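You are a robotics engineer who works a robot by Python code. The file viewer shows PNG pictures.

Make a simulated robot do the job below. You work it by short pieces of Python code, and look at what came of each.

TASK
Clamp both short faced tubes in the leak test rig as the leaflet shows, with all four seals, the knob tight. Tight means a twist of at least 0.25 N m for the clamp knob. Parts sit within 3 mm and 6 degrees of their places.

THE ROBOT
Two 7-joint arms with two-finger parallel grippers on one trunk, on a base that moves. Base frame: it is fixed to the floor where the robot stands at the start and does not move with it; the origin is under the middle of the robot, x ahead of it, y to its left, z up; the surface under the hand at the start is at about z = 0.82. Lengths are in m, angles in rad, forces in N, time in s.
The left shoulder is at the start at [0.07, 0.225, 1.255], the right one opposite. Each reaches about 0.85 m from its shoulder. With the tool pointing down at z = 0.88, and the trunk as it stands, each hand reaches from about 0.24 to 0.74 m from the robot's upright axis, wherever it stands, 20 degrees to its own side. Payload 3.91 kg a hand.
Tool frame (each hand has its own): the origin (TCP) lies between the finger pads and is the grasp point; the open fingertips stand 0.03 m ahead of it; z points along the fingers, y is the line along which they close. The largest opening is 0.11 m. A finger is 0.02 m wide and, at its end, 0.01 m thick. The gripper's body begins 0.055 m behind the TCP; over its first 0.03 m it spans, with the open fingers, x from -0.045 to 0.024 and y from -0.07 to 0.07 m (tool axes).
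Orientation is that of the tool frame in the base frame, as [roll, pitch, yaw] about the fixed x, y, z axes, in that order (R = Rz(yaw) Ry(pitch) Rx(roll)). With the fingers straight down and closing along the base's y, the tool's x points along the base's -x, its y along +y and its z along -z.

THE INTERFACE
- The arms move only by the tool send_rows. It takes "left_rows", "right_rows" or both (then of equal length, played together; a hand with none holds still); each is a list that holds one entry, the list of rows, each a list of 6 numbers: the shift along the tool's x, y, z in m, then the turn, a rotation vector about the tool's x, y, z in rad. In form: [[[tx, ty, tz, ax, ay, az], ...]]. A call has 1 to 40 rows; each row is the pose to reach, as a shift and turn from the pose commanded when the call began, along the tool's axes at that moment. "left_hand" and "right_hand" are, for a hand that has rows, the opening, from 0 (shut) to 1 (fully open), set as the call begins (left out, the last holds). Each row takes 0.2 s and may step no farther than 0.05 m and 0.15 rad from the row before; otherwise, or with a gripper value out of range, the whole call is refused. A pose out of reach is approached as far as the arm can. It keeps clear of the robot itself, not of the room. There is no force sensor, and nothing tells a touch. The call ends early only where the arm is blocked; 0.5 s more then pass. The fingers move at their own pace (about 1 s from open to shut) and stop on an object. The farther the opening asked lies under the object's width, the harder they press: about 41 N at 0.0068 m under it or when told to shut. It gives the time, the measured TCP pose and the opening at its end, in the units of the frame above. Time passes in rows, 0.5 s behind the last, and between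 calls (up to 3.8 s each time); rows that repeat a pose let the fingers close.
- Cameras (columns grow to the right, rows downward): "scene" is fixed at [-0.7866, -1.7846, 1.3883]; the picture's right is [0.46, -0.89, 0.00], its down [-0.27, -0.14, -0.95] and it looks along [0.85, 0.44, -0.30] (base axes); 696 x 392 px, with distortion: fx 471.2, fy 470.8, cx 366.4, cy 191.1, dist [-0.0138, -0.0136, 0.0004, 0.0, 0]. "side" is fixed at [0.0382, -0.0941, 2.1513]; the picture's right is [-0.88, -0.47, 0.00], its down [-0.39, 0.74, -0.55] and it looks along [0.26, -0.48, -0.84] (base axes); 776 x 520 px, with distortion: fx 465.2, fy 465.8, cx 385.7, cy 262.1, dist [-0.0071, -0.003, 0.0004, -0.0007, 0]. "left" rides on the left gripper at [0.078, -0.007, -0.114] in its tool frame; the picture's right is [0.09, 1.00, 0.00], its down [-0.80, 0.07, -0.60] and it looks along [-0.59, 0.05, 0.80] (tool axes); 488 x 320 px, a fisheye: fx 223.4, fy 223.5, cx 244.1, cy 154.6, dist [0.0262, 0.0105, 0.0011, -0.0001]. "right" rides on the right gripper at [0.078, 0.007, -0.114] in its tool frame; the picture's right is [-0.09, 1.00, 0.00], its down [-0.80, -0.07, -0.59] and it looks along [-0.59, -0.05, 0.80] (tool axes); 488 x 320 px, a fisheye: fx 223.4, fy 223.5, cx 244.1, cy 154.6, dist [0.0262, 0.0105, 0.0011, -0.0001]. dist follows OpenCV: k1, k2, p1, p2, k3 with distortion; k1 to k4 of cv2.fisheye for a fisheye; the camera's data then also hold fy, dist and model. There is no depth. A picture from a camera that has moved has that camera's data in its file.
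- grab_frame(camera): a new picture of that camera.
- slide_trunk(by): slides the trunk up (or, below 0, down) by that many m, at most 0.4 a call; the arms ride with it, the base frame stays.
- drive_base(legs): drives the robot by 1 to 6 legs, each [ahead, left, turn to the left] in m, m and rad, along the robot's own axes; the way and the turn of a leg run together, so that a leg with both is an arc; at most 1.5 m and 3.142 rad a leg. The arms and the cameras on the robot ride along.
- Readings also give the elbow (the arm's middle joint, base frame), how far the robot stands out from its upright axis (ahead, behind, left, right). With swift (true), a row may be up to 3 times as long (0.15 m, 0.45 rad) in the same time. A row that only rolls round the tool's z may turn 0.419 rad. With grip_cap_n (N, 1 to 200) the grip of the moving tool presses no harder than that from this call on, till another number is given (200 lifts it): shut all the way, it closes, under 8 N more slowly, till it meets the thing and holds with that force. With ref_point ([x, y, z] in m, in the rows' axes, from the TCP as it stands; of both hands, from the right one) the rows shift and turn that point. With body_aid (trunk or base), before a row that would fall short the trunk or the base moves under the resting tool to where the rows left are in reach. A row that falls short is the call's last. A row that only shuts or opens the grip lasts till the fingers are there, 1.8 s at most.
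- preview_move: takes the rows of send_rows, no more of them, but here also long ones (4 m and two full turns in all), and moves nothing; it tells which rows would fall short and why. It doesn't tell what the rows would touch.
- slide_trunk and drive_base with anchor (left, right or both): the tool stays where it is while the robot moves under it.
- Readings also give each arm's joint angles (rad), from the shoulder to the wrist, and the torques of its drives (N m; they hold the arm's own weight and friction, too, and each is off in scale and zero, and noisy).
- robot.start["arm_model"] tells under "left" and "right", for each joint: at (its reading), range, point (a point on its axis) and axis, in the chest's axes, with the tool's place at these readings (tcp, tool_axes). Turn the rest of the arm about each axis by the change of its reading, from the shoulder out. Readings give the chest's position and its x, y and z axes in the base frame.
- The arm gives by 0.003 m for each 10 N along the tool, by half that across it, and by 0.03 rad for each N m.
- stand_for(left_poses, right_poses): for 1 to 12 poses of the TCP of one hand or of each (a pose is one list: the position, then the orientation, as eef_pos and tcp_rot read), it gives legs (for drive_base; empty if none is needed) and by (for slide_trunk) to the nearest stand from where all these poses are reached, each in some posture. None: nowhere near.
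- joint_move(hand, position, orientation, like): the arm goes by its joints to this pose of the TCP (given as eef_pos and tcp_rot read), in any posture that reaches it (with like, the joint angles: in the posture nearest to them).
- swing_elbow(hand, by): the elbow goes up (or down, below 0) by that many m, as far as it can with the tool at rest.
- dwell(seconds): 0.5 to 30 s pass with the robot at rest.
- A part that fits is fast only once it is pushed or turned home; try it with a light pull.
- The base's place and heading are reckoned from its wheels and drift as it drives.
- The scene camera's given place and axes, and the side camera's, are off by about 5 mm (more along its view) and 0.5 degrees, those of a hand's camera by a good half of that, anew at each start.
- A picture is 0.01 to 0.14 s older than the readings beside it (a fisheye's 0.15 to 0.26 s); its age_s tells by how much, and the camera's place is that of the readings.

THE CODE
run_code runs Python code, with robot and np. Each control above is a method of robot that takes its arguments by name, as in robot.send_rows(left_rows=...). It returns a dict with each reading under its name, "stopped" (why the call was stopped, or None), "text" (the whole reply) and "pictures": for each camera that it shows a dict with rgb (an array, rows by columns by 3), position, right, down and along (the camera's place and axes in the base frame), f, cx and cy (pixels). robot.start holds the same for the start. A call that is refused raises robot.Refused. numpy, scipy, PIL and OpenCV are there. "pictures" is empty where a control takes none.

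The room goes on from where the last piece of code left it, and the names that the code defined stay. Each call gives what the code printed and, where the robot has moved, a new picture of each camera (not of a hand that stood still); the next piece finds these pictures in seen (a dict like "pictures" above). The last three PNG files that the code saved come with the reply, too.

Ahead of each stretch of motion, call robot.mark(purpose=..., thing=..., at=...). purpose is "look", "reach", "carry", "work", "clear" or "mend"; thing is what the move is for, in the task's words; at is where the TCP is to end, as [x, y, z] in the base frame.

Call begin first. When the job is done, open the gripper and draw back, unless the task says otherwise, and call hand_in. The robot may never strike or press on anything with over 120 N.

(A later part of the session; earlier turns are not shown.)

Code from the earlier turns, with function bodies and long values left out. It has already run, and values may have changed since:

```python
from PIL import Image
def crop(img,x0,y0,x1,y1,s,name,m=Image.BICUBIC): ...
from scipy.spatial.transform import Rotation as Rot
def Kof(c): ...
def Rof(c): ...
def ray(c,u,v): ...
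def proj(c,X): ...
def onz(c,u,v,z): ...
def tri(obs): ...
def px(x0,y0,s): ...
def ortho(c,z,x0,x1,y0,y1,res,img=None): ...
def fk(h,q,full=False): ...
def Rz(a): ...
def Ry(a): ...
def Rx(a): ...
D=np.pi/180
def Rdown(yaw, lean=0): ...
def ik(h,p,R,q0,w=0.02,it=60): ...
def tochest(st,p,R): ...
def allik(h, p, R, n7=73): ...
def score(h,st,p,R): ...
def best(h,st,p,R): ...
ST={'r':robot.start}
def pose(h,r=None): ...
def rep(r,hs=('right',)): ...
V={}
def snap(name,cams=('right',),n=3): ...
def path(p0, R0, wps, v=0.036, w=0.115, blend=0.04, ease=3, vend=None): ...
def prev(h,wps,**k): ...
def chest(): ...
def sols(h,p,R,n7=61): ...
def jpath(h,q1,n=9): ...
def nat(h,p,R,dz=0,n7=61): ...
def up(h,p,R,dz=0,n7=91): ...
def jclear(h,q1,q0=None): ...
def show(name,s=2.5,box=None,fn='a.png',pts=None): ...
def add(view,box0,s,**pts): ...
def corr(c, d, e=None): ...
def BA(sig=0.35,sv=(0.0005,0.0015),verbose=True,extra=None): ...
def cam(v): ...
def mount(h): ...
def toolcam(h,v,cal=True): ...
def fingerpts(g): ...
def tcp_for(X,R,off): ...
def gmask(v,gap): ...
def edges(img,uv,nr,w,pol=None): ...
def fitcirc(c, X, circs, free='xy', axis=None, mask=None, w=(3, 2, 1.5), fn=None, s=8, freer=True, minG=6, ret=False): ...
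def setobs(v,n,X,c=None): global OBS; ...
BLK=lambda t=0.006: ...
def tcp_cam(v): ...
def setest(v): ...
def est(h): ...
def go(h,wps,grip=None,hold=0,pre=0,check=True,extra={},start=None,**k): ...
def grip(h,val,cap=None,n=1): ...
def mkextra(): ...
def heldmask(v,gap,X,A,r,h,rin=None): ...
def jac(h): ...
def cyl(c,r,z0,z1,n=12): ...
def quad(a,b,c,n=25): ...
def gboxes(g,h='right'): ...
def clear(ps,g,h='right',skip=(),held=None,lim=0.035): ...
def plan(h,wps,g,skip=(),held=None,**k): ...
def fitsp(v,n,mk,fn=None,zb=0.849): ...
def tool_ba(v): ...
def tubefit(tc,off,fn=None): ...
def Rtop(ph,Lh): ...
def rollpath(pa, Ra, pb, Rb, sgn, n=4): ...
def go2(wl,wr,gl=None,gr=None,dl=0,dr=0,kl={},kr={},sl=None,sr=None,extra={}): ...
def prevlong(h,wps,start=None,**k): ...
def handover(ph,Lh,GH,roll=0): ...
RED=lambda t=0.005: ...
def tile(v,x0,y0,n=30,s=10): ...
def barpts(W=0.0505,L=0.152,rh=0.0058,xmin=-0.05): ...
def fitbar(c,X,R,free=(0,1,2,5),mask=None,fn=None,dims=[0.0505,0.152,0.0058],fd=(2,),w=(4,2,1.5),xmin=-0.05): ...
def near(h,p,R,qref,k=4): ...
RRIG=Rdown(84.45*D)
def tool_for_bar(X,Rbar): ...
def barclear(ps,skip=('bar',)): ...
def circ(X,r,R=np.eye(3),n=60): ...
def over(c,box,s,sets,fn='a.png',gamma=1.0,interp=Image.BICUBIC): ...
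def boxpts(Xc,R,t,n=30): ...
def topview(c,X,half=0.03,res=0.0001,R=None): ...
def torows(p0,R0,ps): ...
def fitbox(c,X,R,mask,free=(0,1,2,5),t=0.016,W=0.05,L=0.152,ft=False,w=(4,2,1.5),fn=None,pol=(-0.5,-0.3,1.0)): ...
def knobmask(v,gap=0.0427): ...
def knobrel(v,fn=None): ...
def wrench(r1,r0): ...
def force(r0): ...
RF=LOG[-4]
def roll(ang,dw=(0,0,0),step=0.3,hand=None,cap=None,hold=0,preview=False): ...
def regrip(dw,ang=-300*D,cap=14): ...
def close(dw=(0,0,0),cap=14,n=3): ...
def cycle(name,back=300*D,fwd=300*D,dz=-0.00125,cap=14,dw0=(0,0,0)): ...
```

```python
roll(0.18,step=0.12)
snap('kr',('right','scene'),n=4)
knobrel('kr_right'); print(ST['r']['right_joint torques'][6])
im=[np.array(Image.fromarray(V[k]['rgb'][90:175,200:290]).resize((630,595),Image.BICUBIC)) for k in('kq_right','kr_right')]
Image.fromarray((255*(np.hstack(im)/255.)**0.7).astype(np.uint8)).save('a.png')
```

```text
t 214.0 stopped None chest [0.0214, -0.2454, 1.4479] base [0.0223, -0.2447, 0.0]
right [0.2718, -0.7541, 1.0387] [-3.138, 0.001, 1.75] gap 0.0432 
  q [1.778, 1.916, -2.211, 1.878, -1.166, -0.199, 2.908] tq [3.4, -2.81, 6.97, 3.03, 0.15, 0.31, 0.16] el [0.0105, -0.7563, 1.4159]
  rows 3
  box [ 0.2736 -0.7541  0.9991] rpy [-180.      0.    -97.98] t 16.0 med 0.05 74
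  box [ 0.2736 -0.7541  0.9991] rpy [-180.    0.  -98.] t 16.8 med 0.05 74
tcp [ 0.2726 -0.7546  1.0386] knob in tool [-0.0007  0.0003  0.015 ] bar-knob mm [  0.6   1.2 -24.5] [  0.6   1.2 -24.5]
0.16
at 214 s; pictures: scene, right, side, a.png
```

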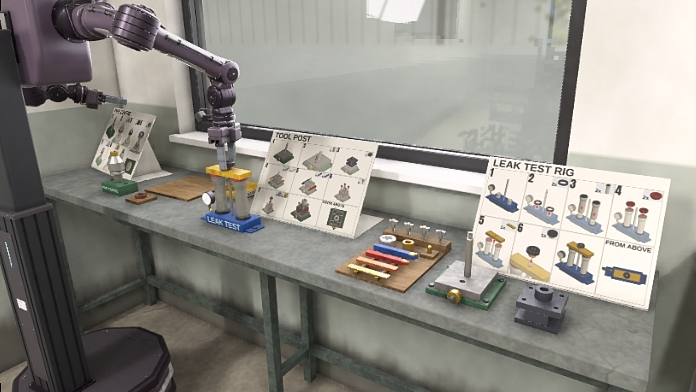

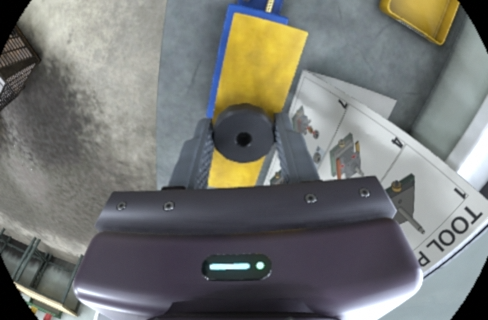

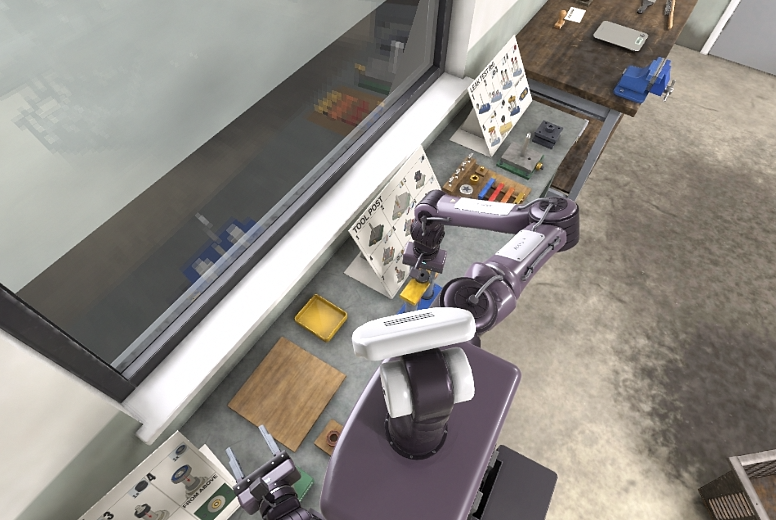

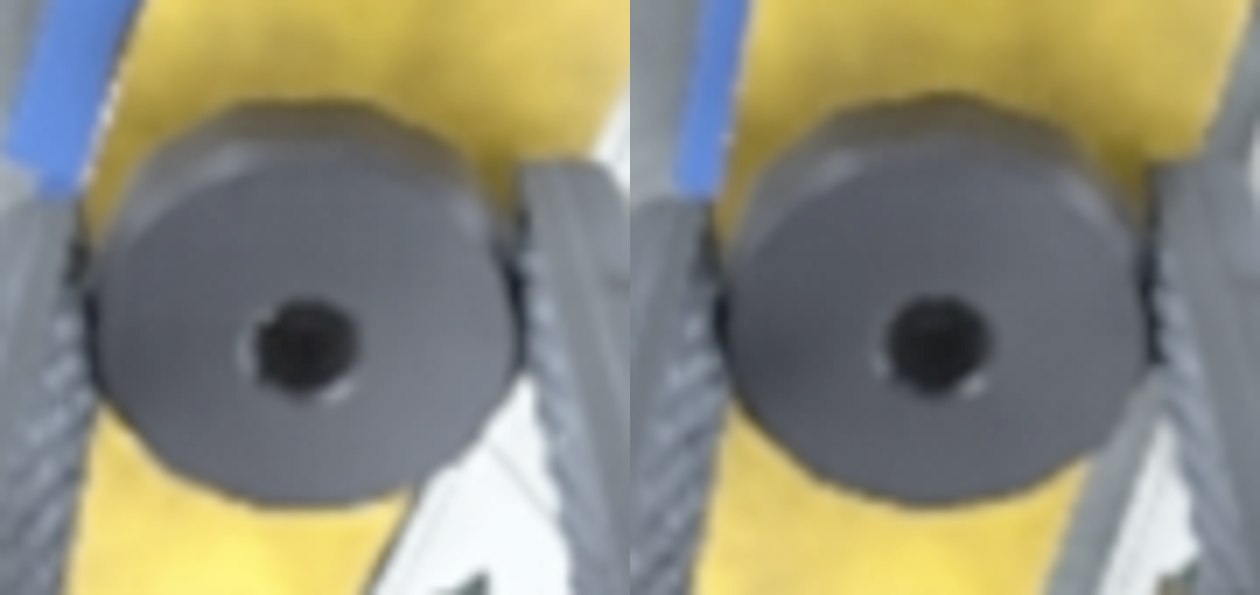

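```python
grip('right',0.52); roll(-180*D,step=0.41)
snap('kso',('right','scene'),n=3)
pt,Rt,Xk,Xq,Rq=knobrel('kso_right')
d=np.r_[(Xq+[-0.0007,-0.0007,0]-pt)[:2],0]; print('centre offset mm',d*1000)
assert np.linalg.norm(d)<0.004
r=close(d*0.7 if np.linalg.norm(d)>0.0012 else (0,0,0),25)
assert r['right_finger_gap']<0.0455
roll(45*D,step=0.15)
snap('ks',('right','scene'),n=4)
knobrel('ks_right'); print('J7 torque',ST['r']['right_joint torques'][6])
show('ks_right',5,(130,0,350,200),'a.png'); show('ks_scene',10,(185,140,275,240),'b.png')
```

```text
t 214.9 stopped None chest [0.0233, -0.2435, 1.4477] base [0.0223, -0.2446, 0.0]
right [0.2741, -0.7538, 1.039] [-3.138, -0.002, 1.741] gap 0.0573 
  q [1.778, 1.916, -2.211, 1.88, -1.168, -0.199, 2.918] tq [2.48, -2.37, 6.94, 1.8, -0.11, -0.03, -0.07] el [0.0105, -0.7563, 1.4159]
t 217.1 stopped None chest [0.0223, -0.2446, 1.4426] base [0.0223, -0.2447, 0.0]
right [0.2727, -0.7554, 1.0381] [3.135, 0.004, -1.395] gap 0.0573 
  q [1.403, 1.855, -1.939, 1.899, -1.058, -0.115, -0.171] tq [3.28, 3.14, 6.55, 1.62, -0.03, -0.22, 0.05] el [0.0256, -0.7631, 1.4474]
  rows 9
  box [ 0.2722 -0.7537  0.9992] rpy [-180.      0.    -94.42] t 16.0 med 0.08 75
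  box [ 0.2721 -0.7551  0.9992] rpy [-180.     0.   -94.4] t -24.4 med 0.07 75
tcp [ 0.2724 -0.7553  1.0393] knob in tool [-0.0016  0.0007  0.015 ] bar-knob mm [  0.9  -0.  -25.1] [  0.7  -1.4 -25.1]
centre offset mm [-0.8656  0.8311  0.    ]
t 218.4 stopped None chest [0.0224, -0.2443, 1.4426] base [0.0223, -0.2447, 0.0]
right [0.272, -0.7547, 1.0388] [-3.14, 0.006, -1.399] gap 0.0429 
  q [1.401, 1.864, -1.941, 1.904, -1.045, -0.115, -0.171] tq [2.26, 3.84, 6.28, 0.87, -0.05, -0.22, -0.24] el [0.0219, -0.7587, 1.4489]
t 220.6 stopped None chest [0.0229, -0.2448, 1.4435] base [0.0223, -0.2447, 0.0]
right [0.2723, -0.7548, 1.0391] [3.14, 0.006, -2.181] gap 0.0425 
  q [1.501, 1.876, -2.012, 1.901, -1.077, -0.134, 0.595] tq [1.8, 1.55, 5.8, 1.22, -0.8, 0.14, 0.18] el [0.0193, -0.761, 1.4387]
  rows 7
  box [ 0.2737 -0.7542  0.9999] rpy [-180.      0.    -95.42] t 16.0 med 0.15 75
  box [ 0.2737 -0.7542  0.9999] rpy [180.     0.   -95.42] t 15.8 med 0.15 75
tcp [ 0.2729 -0.7547  1.0391] knob in tool [-0.001  -0.0004  0.015 ] bar-knob mm [ -0.   -0.1 -24.3] [ -0.1  -0.1 -24.2]
J7 torque 0.18
at 221 s; pictures: scene, right, side, a.png, b.png
```

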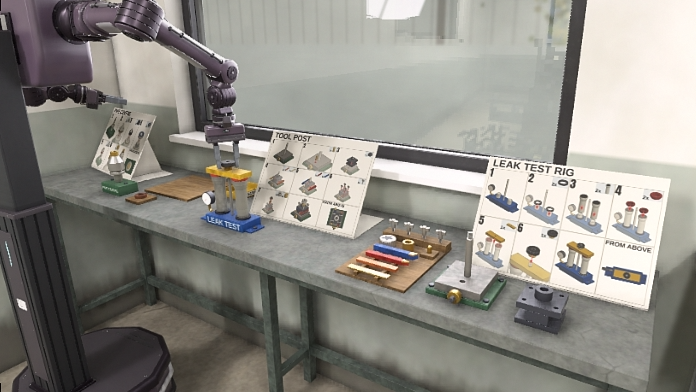

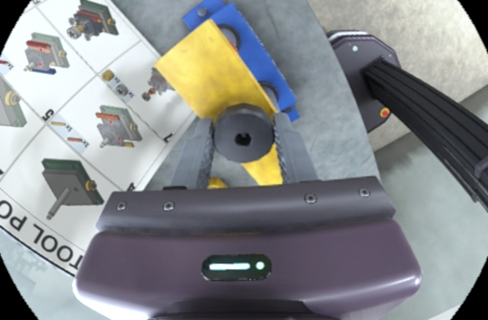

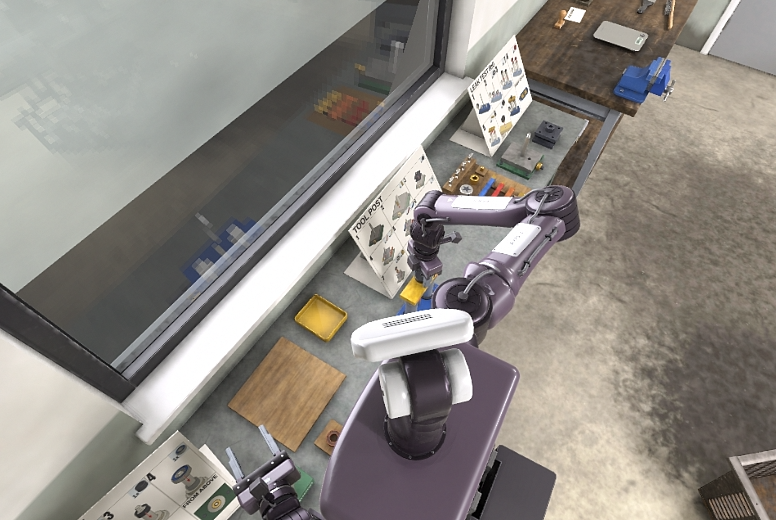

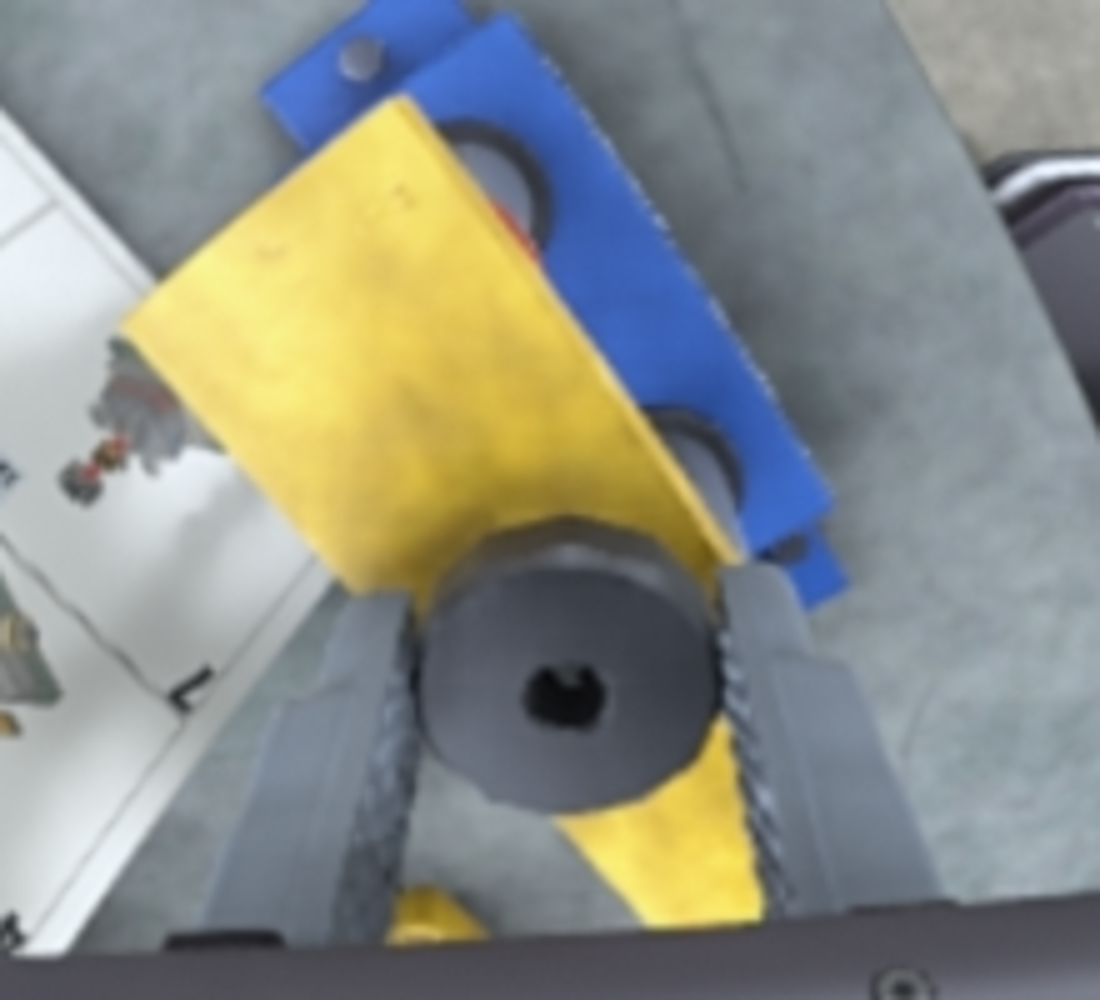

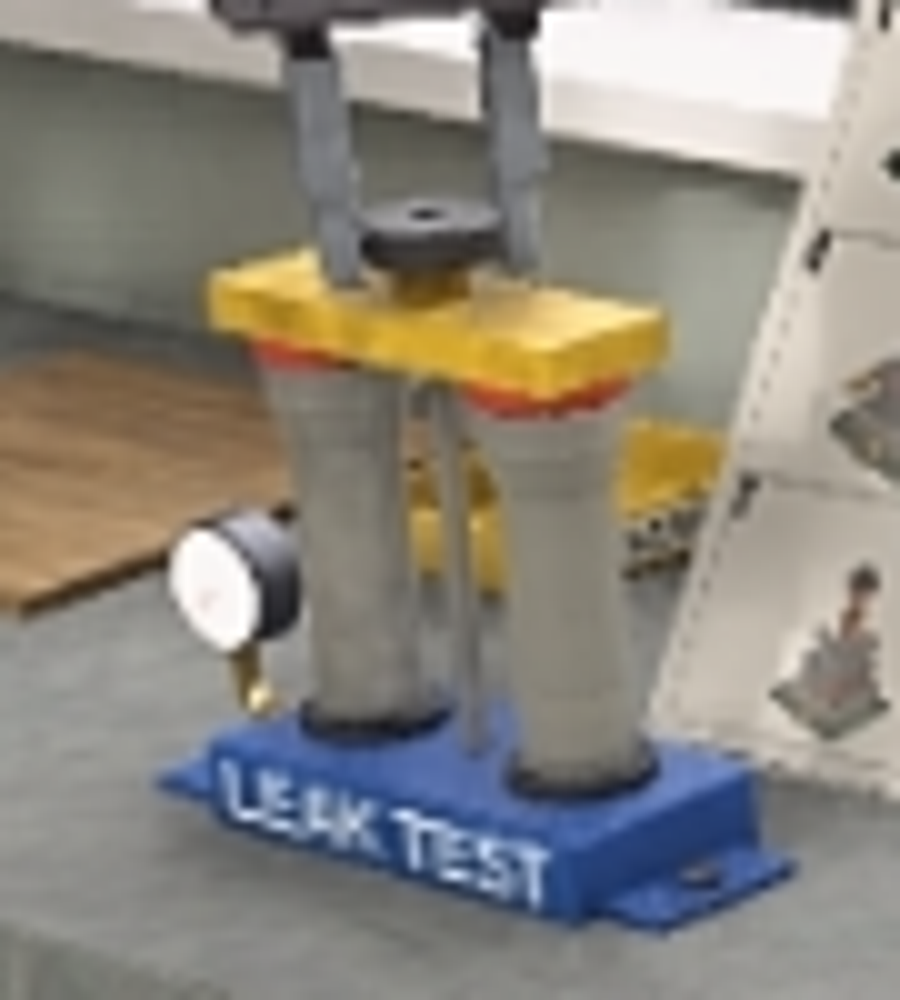

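```python
roll(60*D,dw=(0,0,-0.0002),step=0.2)
snap('kt',('right','scene'),n=4)
knobrel('kt_right'); print('J7 torque',ST['r']['right_joint torques'][6], 'yaw lag deg',Rot.from_matrix(ST['aim_right'][1].T@pose('right')[1]).as_rotvec()/D)
show('kt_right',5,(130,0,350,200),'a.png'); show('kt_scene',10,(185,140,275,240),'b.png')
```

```text
t 222.6 stopped None chest [0.0229, -0.2462, 1.4437] base [0.0223, -0.2447, 0.0]
right [0.2711, -0.7551, 1.0396] [-3.141, -0.006, 3.062] gap 0.0433 
  q [1.607, 1.887, -2.091, 1.894, -1.114, -0.161, 1.627] tq [2.58, -0.75, 6.19, 2.24, -0.21, 0.28, 0.3] el [0.0153, -0.7616, 1.4309]
  rows 7
  box [ 0.2731 -0.7544  0.9994] rpy [-180.     0.   -95.3] t 16.0 med 0.14 94
  box [ 0.2736 -0.7544  0.9994] rpy [180.     0.   -95.26] t 17.6 med 0.13 94
tcp [ 0.271  -0.7551  1.0376] knob in tool [-0.003  -0.0001  0.015 ] bar-knob mm [ -0.9   1.  -23.2] [ -0.3   0.9 -23.2]
J7 torque 0.3 yaw lag deg [ 0.0368  0.3435 -0.9389]
at 223 s; pictures: scene, right, side, a.png, b.png
```

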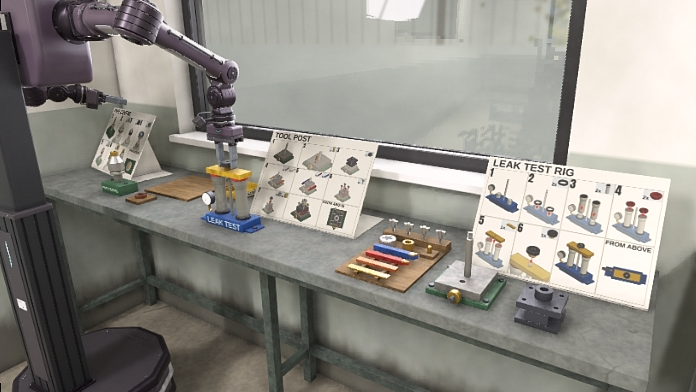

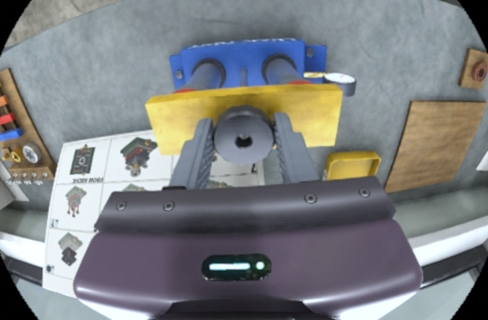

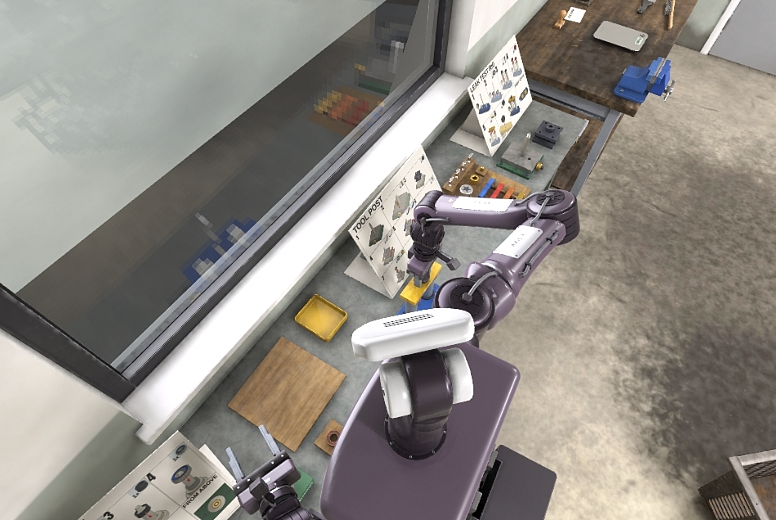

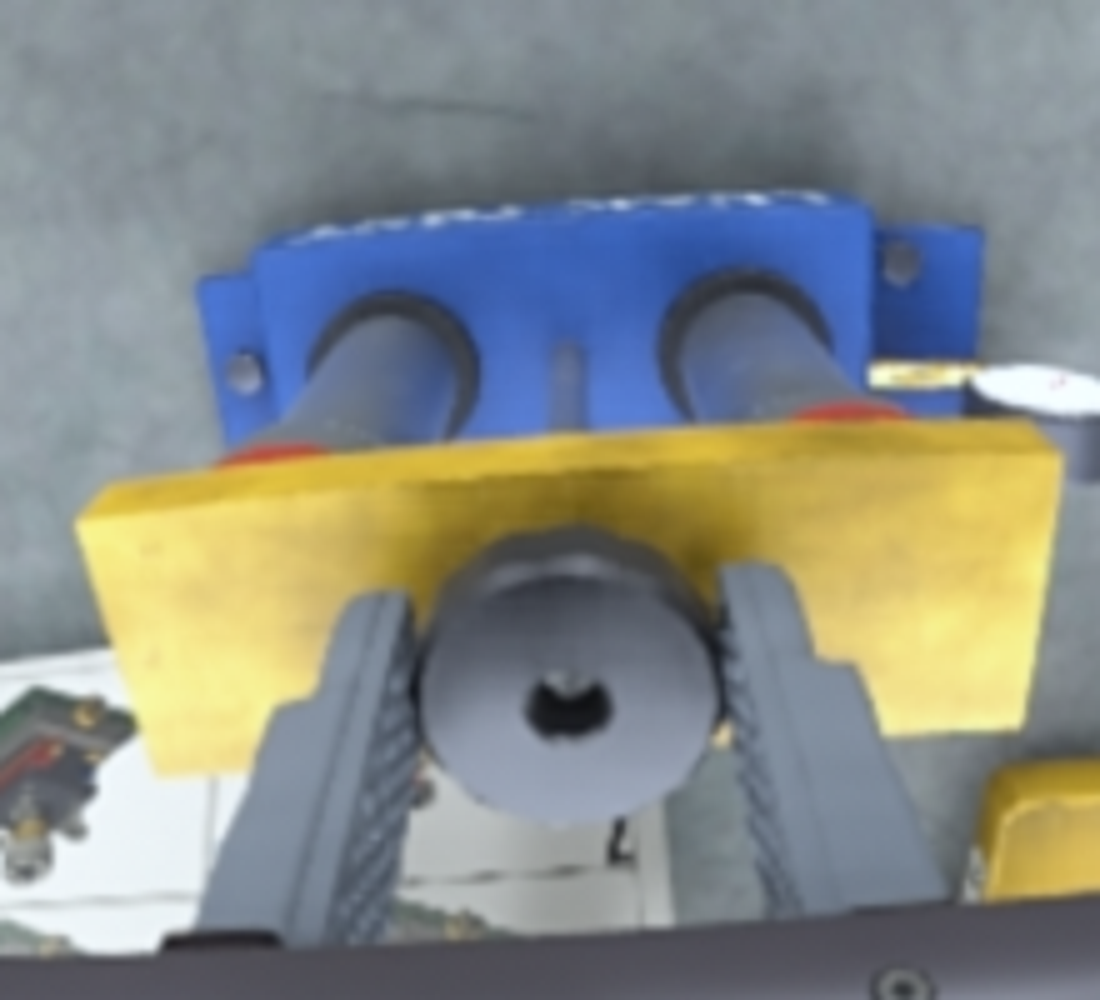

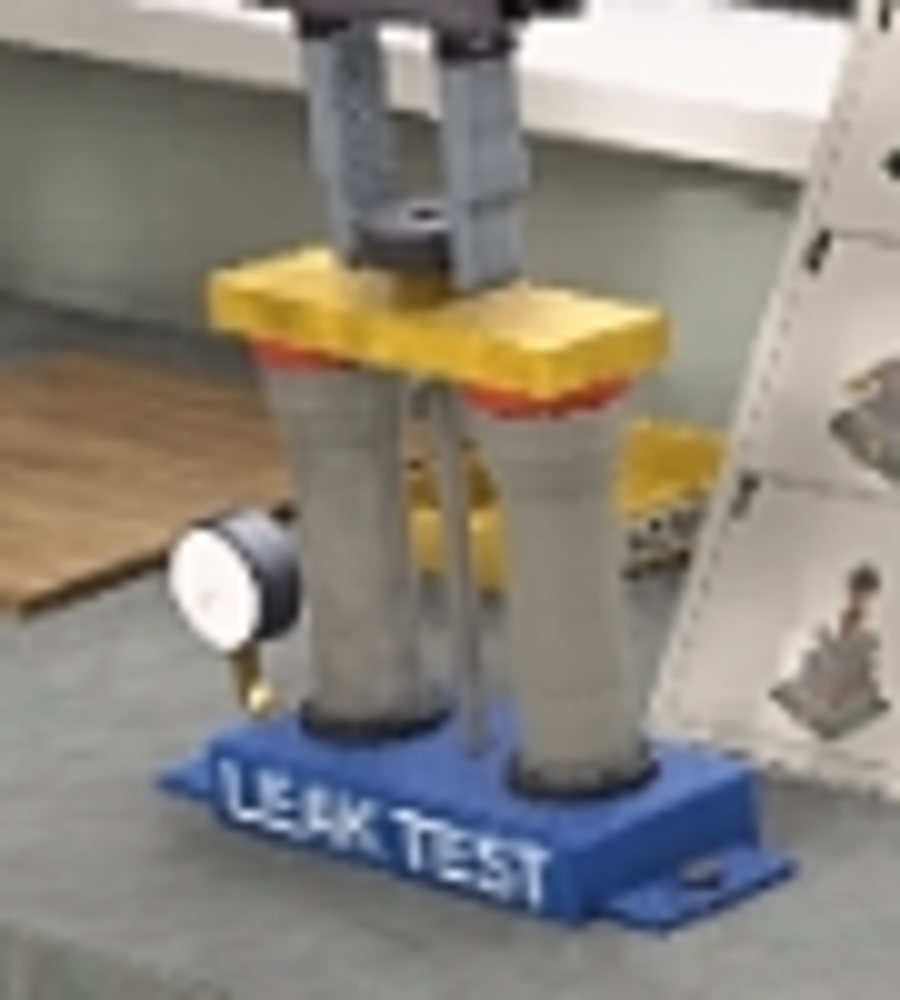

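```python
r=close((0,0,0),45)
snap('ku0',('right',),n=4)
roll(40*D,step=0.12)
snap('ku',('right','scene'),n=4)
knobrel('ku_right'); print('J7 torque',ST['r']['right_joint torques'][6], 'yaw lag deg',Rot.from_matrix(ST['aim_right'][1].T@pose('right')[1]).as_rotvec()/D)
im=[np.array(Image.fromarray(V[k]['rgb'][92:172,203:283]).resize((480,480),Image.BICUBIC)) for k in('ks_right','kt_right','ku0_right','ku_right')]
Image.fromarray((255*(np.vstack([np.hstack(im[:2]),np.hstack(im[2:])])/255.)**0.7).astype(np.uint8)).save('a.png'); show('ku_scene',10,(185,140,275,240),'b.png')
```

```text
t 223.2 stopped None chest [0.0228, -0.2463, 1.4437] base [0.0223, -0.2447, 0.0]
right [0.2711, -0.7551, 1.0396] [3.141, 0.003, 3.059] gap 0.0427 
  q [1.607, 1.89, -2.091, 1.895, -1.11, -0.161, 1.627] tq [2.05, -1.14, 6.36, 2.91, -0.06, 0.23, 0.33] el [0.0134, -0.7545, 1.4304]
t 225.3 stopped None chest [0.0232, -0.246, 1.444] base [0.0223, -0.2446, 0.0]
right [0.2713, -0.754, 1.0387] [3.139, 0.001, 2.371] gap 0.0432 
  q [1.669, 1.906, -2.129, 1.895, -1.131, -0.175, 2.3] tq [2.85, 0.0, 7.49, 1.3, 0.02, -0.05, 0.45] el [0.0103, -0.7591, 1.4262]
  rows 8
  box [ 0.2722 -0.756   0.9998] rpy [-180.      0.    -95.59] t 16.0 med 0.1 82
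  box [ 0.2811 -0.7549  0.9843] rpy [180.     0.   -95.63] t 42.2 med 0.12 82
tcp [ 0.2702 -0.7558  1.0391] knob in tool [-0.0028  0.0003  0.015 ] bar-knob mm [ -0.2   1.5 -24.3] [  8.7   2.7 -39.8]
J7 torque 0.45 yaw lag deg [-0.1492 -0.0555 -1.3475]
at 225 s; pictures: scene, right, side, a.png, b.png
```

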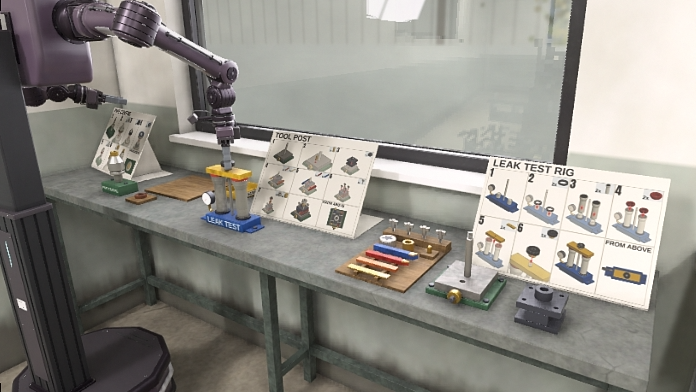

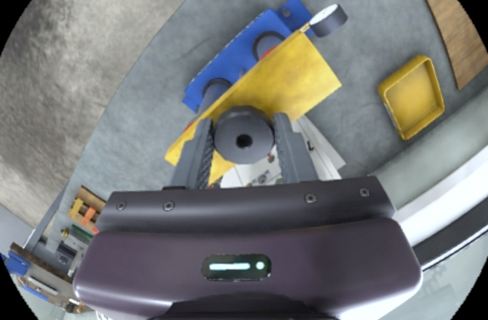

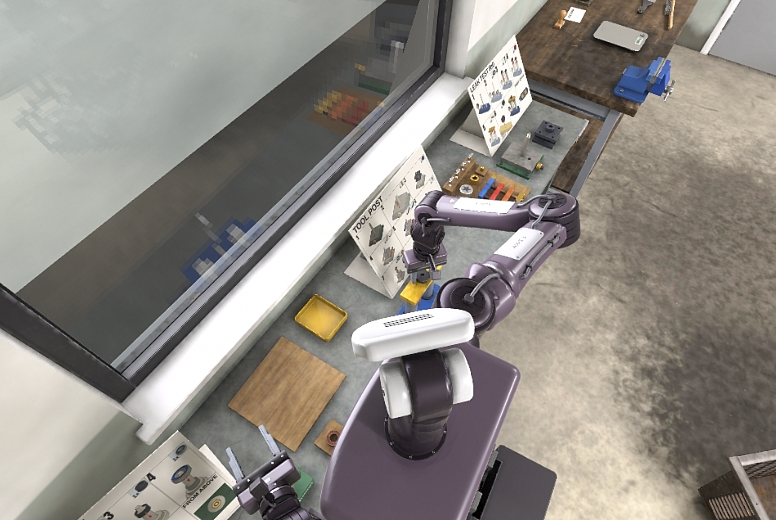

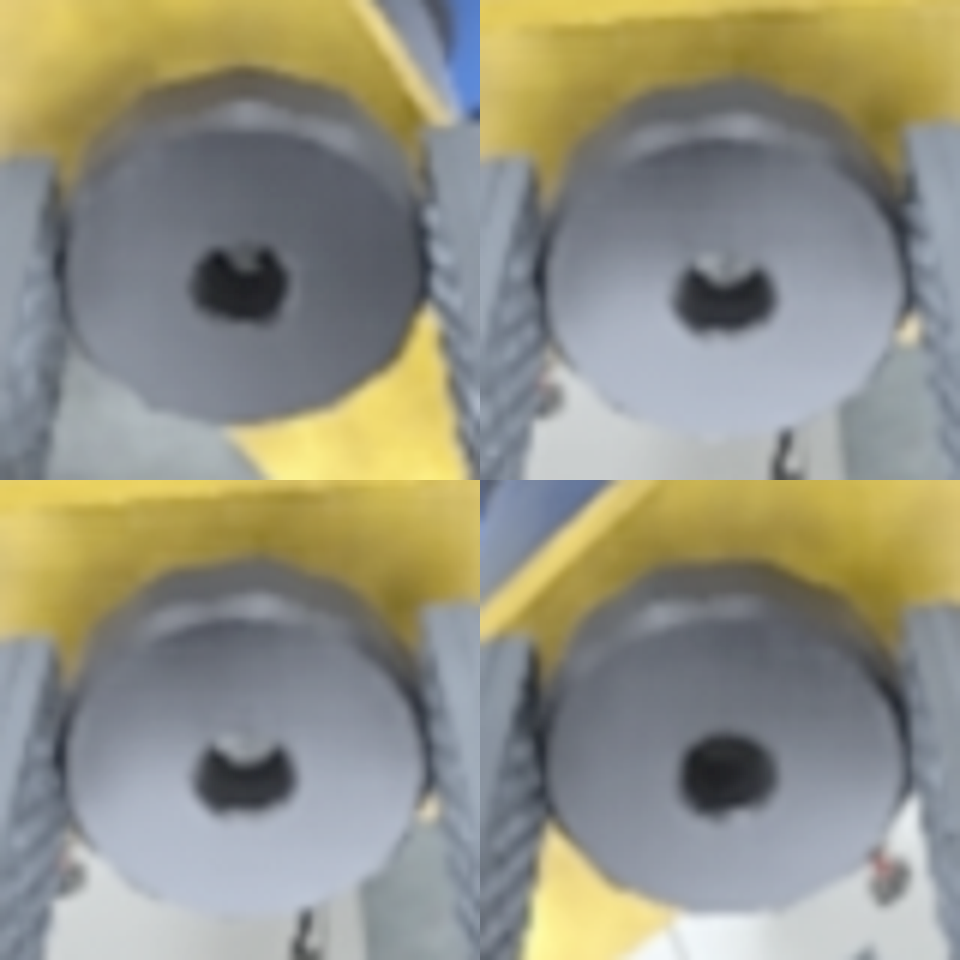

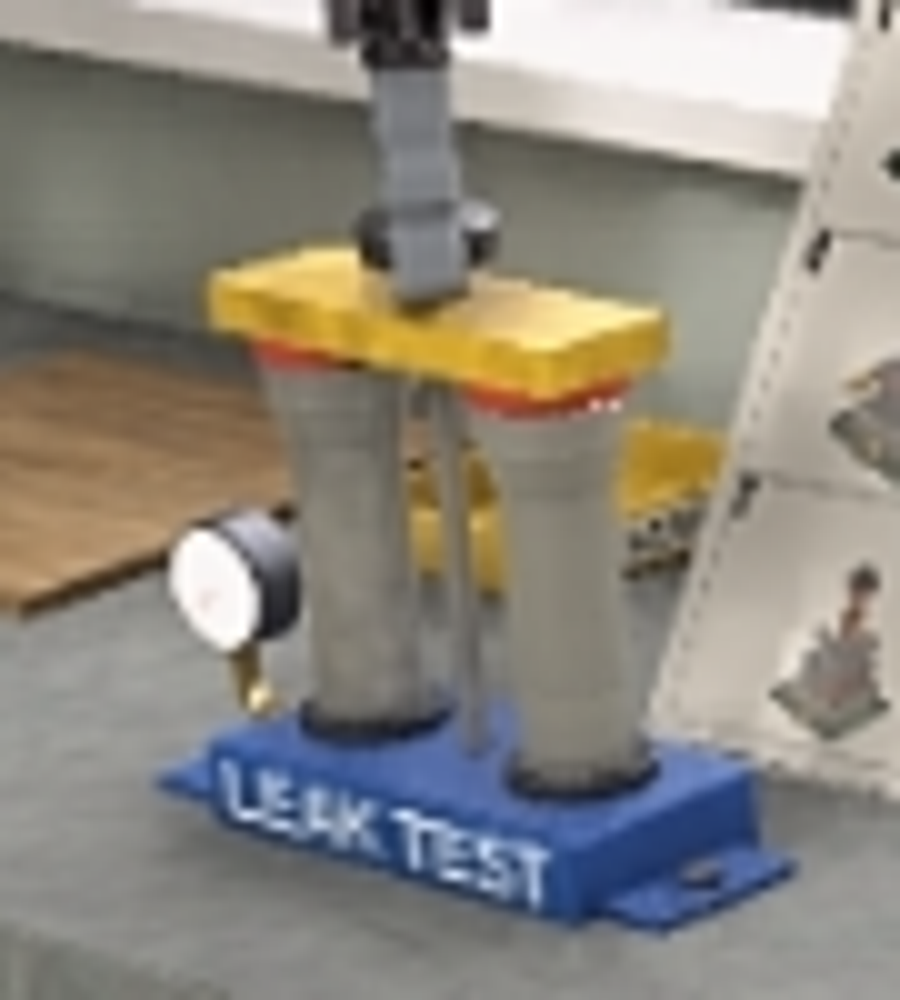

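```python
p0,R0=ST['aim_right']
pe=np.array([0.275,-0.665,1.135])
wps=[(p0+[0,0,0.055],R0,0.025),(pe,Rz(25*D)@R0)]
plan('right',wps,0.075)
robot.mark(purpose='clear',thing='clamp knob',at=[float(x) for x in pe])
r=grip('right',0.70)
if r['right_finger_gap']>0.06:
    go('right',wps,start=(p0,R0),v=0.03)
snap('fin',('right','scene','side','left'),n=6)
show('fin_right',2.5,None,'a.png'); show('fin_scene',10,(185,135,275,240),'b.png'); show('fin_side',3,(200,100,620,480),'c.png')
```

```text
8 rows; 13 {'stud': (0.032, 't1', 0), 'bar': (0.022, 't2', 0)} every row is in reach
t 226.1 stopped None chest [0.0225, -0.246, 1.4447] base [0.0223, -0.2447, 0.0]
right [0.2702, -0.7553, 1.04] [3.139, 0.0, 2.355] gap 0.077 
  q [1.67, 1.906, -2.128, 1.892, -1.134, -0.173, 2.316] tq [2.97, -1.77, 6.45, 1.56, -0.14, -0.07, 0.02] el [0.0112, -0.7589, 1.4264]
t 228.1 stopped None chest [0.0214, -0.2438, 1.4468] base [0.0223, -0.2447, 0.0]
right [0.2753, -0.6633, 1.1318] [-3.139, -0.001, 2.786] gap 0.077 
  q [1.297, 1.908, -1.566, 2.293, -1.321, -0.101, 2.302] tq [2.94, 3.4, 5.86, 1.35, -0.03, -0.07, 0.04] el [0.0143, -0.7603, 1.4695]
  rows 8 err mm [ 0.3  1.7 -3.2] deg [-0.12  0.11  0.13]
at 228 s; pictures: scene, right, side, a.png, b.png, c.png
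```

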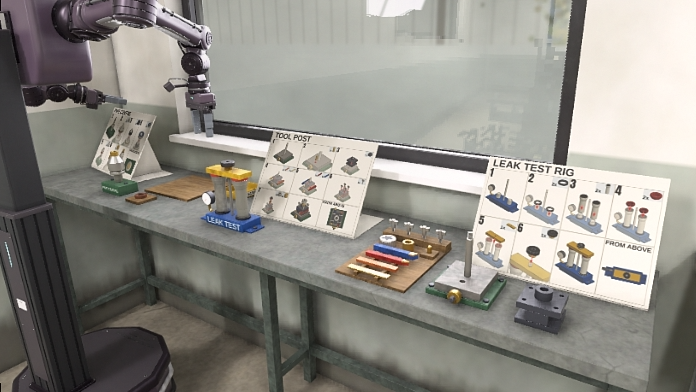

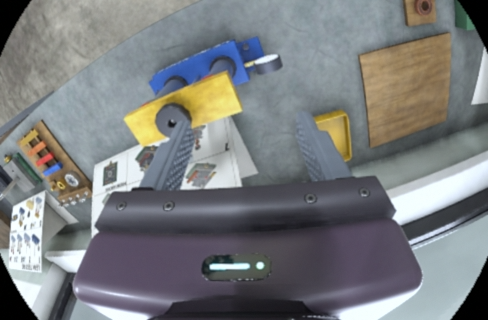

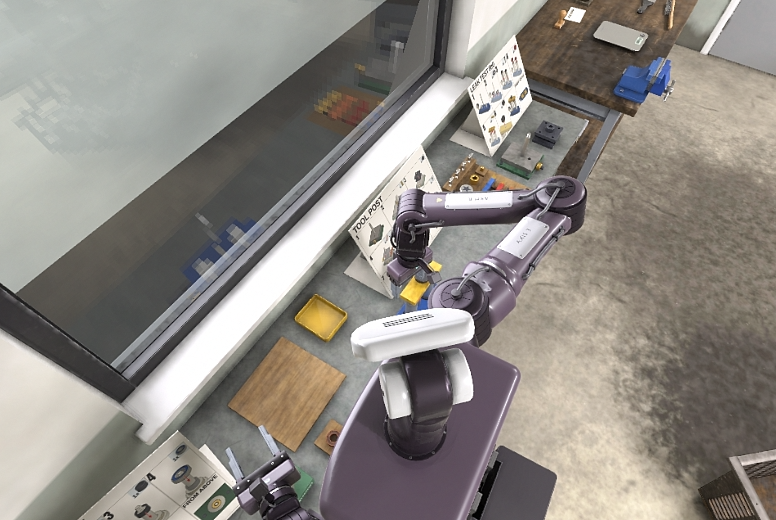

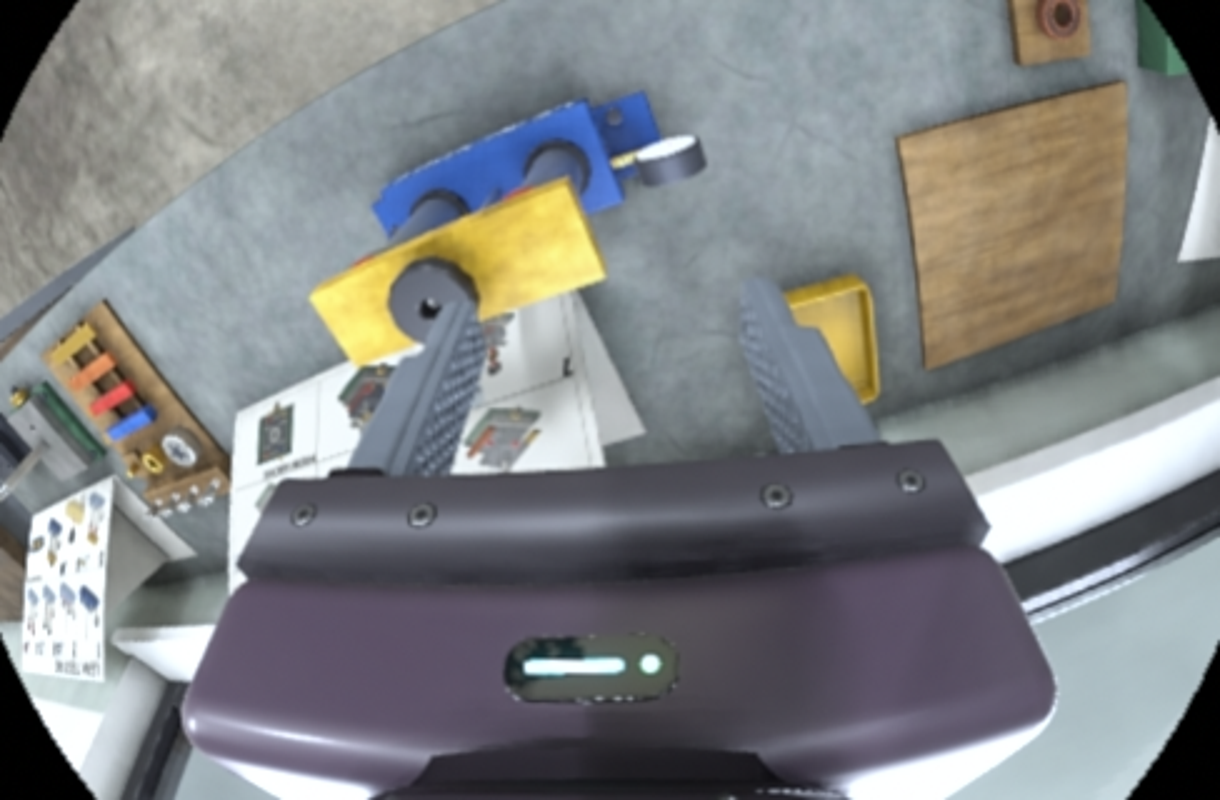

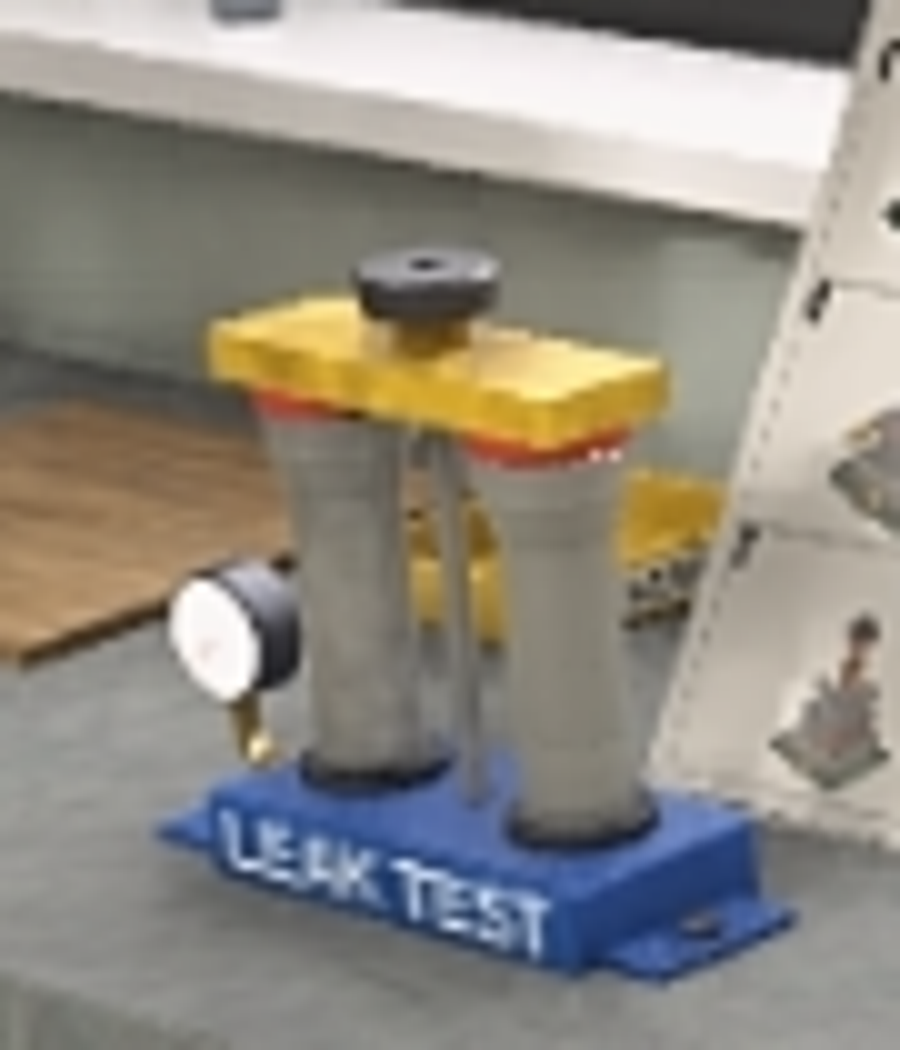

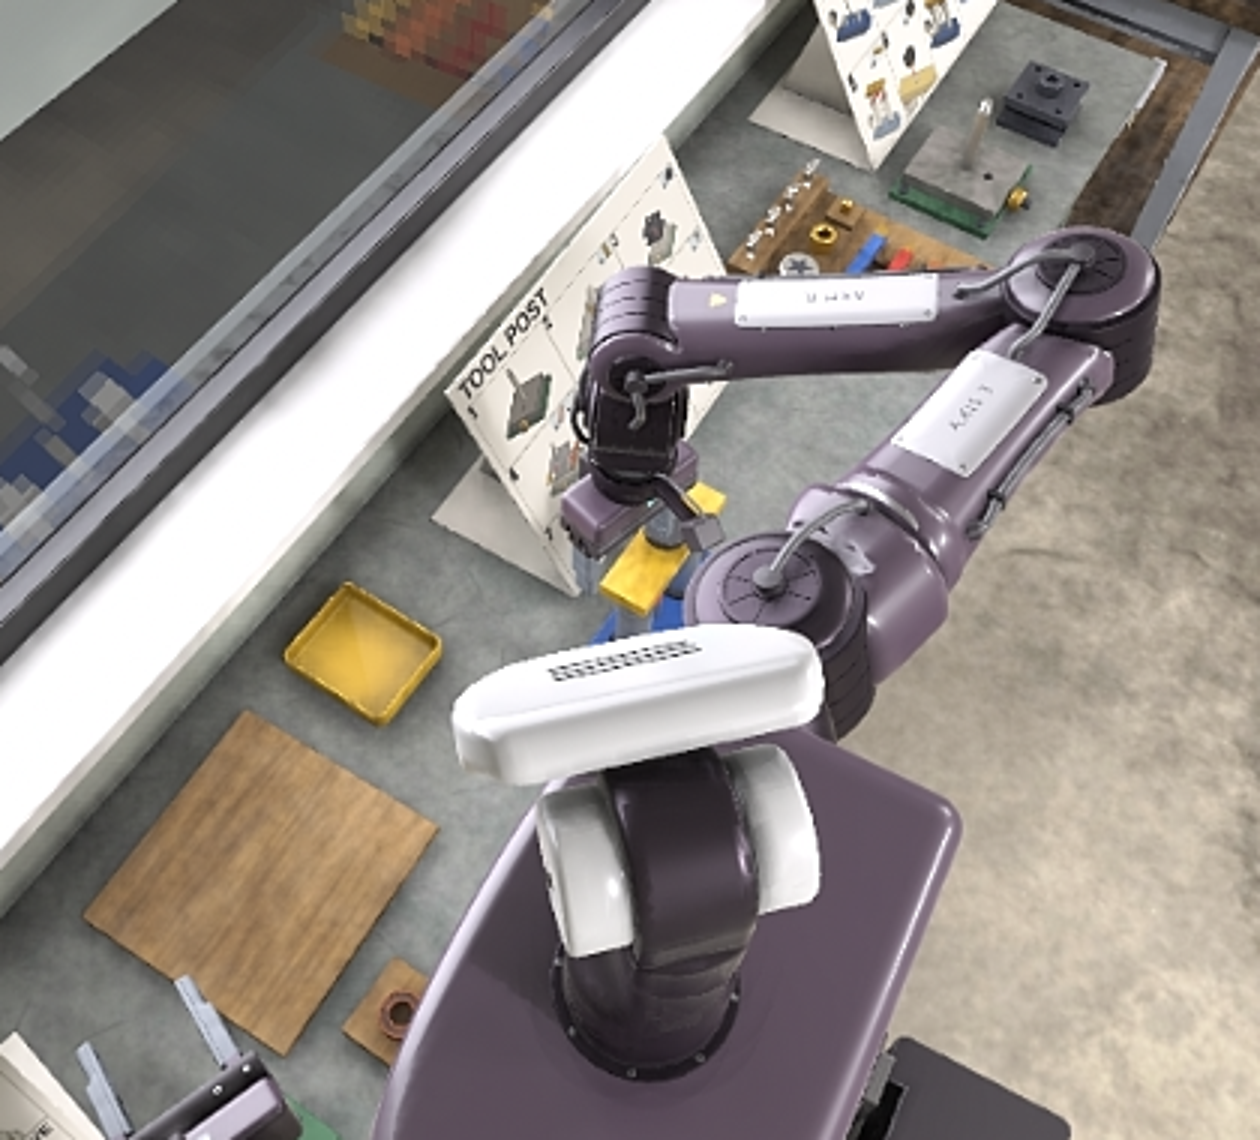

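```python
c=cam('kt_right')
Xq,Rq,t=fitbox(c,[0.272,-0.7549,0.999],RRIG,knobmask('kt_right'))
A,_=fitcirc(c,[0.2765,-0.7072,0.856],[(0,0.023,(-60,60))],freer=False,w=(4,2,1.5))
B,_=fitcirc(c,[0.2672,-0.8026,0.856],[(0,0.023,(-60,60))],freer=False,w=(4,2,1.5))
print('ring line deg',np.arctan2(*(A-B)[:2])/D,'bar deg',-90-Rot.from_matrix(Rq).as_euler('xyz')[2]/D,'bar centre - ring midpoint mm',(Xq-(A+B)/2)[:2]*1000)
s0=robot.start['pictures']['scene']['rgb']; s1=V['fin_scene']['rgb']
Image.fromarray(np.vstack([s0,s1])).resize((1044,1176),Image.BICUBIC).save('a.png')
s0=robot.start['pictures']['side']['rgb']; s1=V['fin_side']['rgb']
Image.fromarray(np.hstack([s0,s1])).save('b.png')
```

```text
box [ 0.2731 -0.7544  0.9994] rpy [-180.     0.   -95.3] t 16.0 med 0.14 94
  fit [ 0.2737 -0.7086  0.856 ] r [23.] med 0.09 n 25
  fit [ 0.2647 -0.8012  0.856 ] r [23.] med 0.08 n 25
ring line deg 5.576997732603588 bar deg 5.301007825902985 bar centre - ring midpoint mm [3.8679 0.5004]
at 228 s; pictures: a.png, b.png
```

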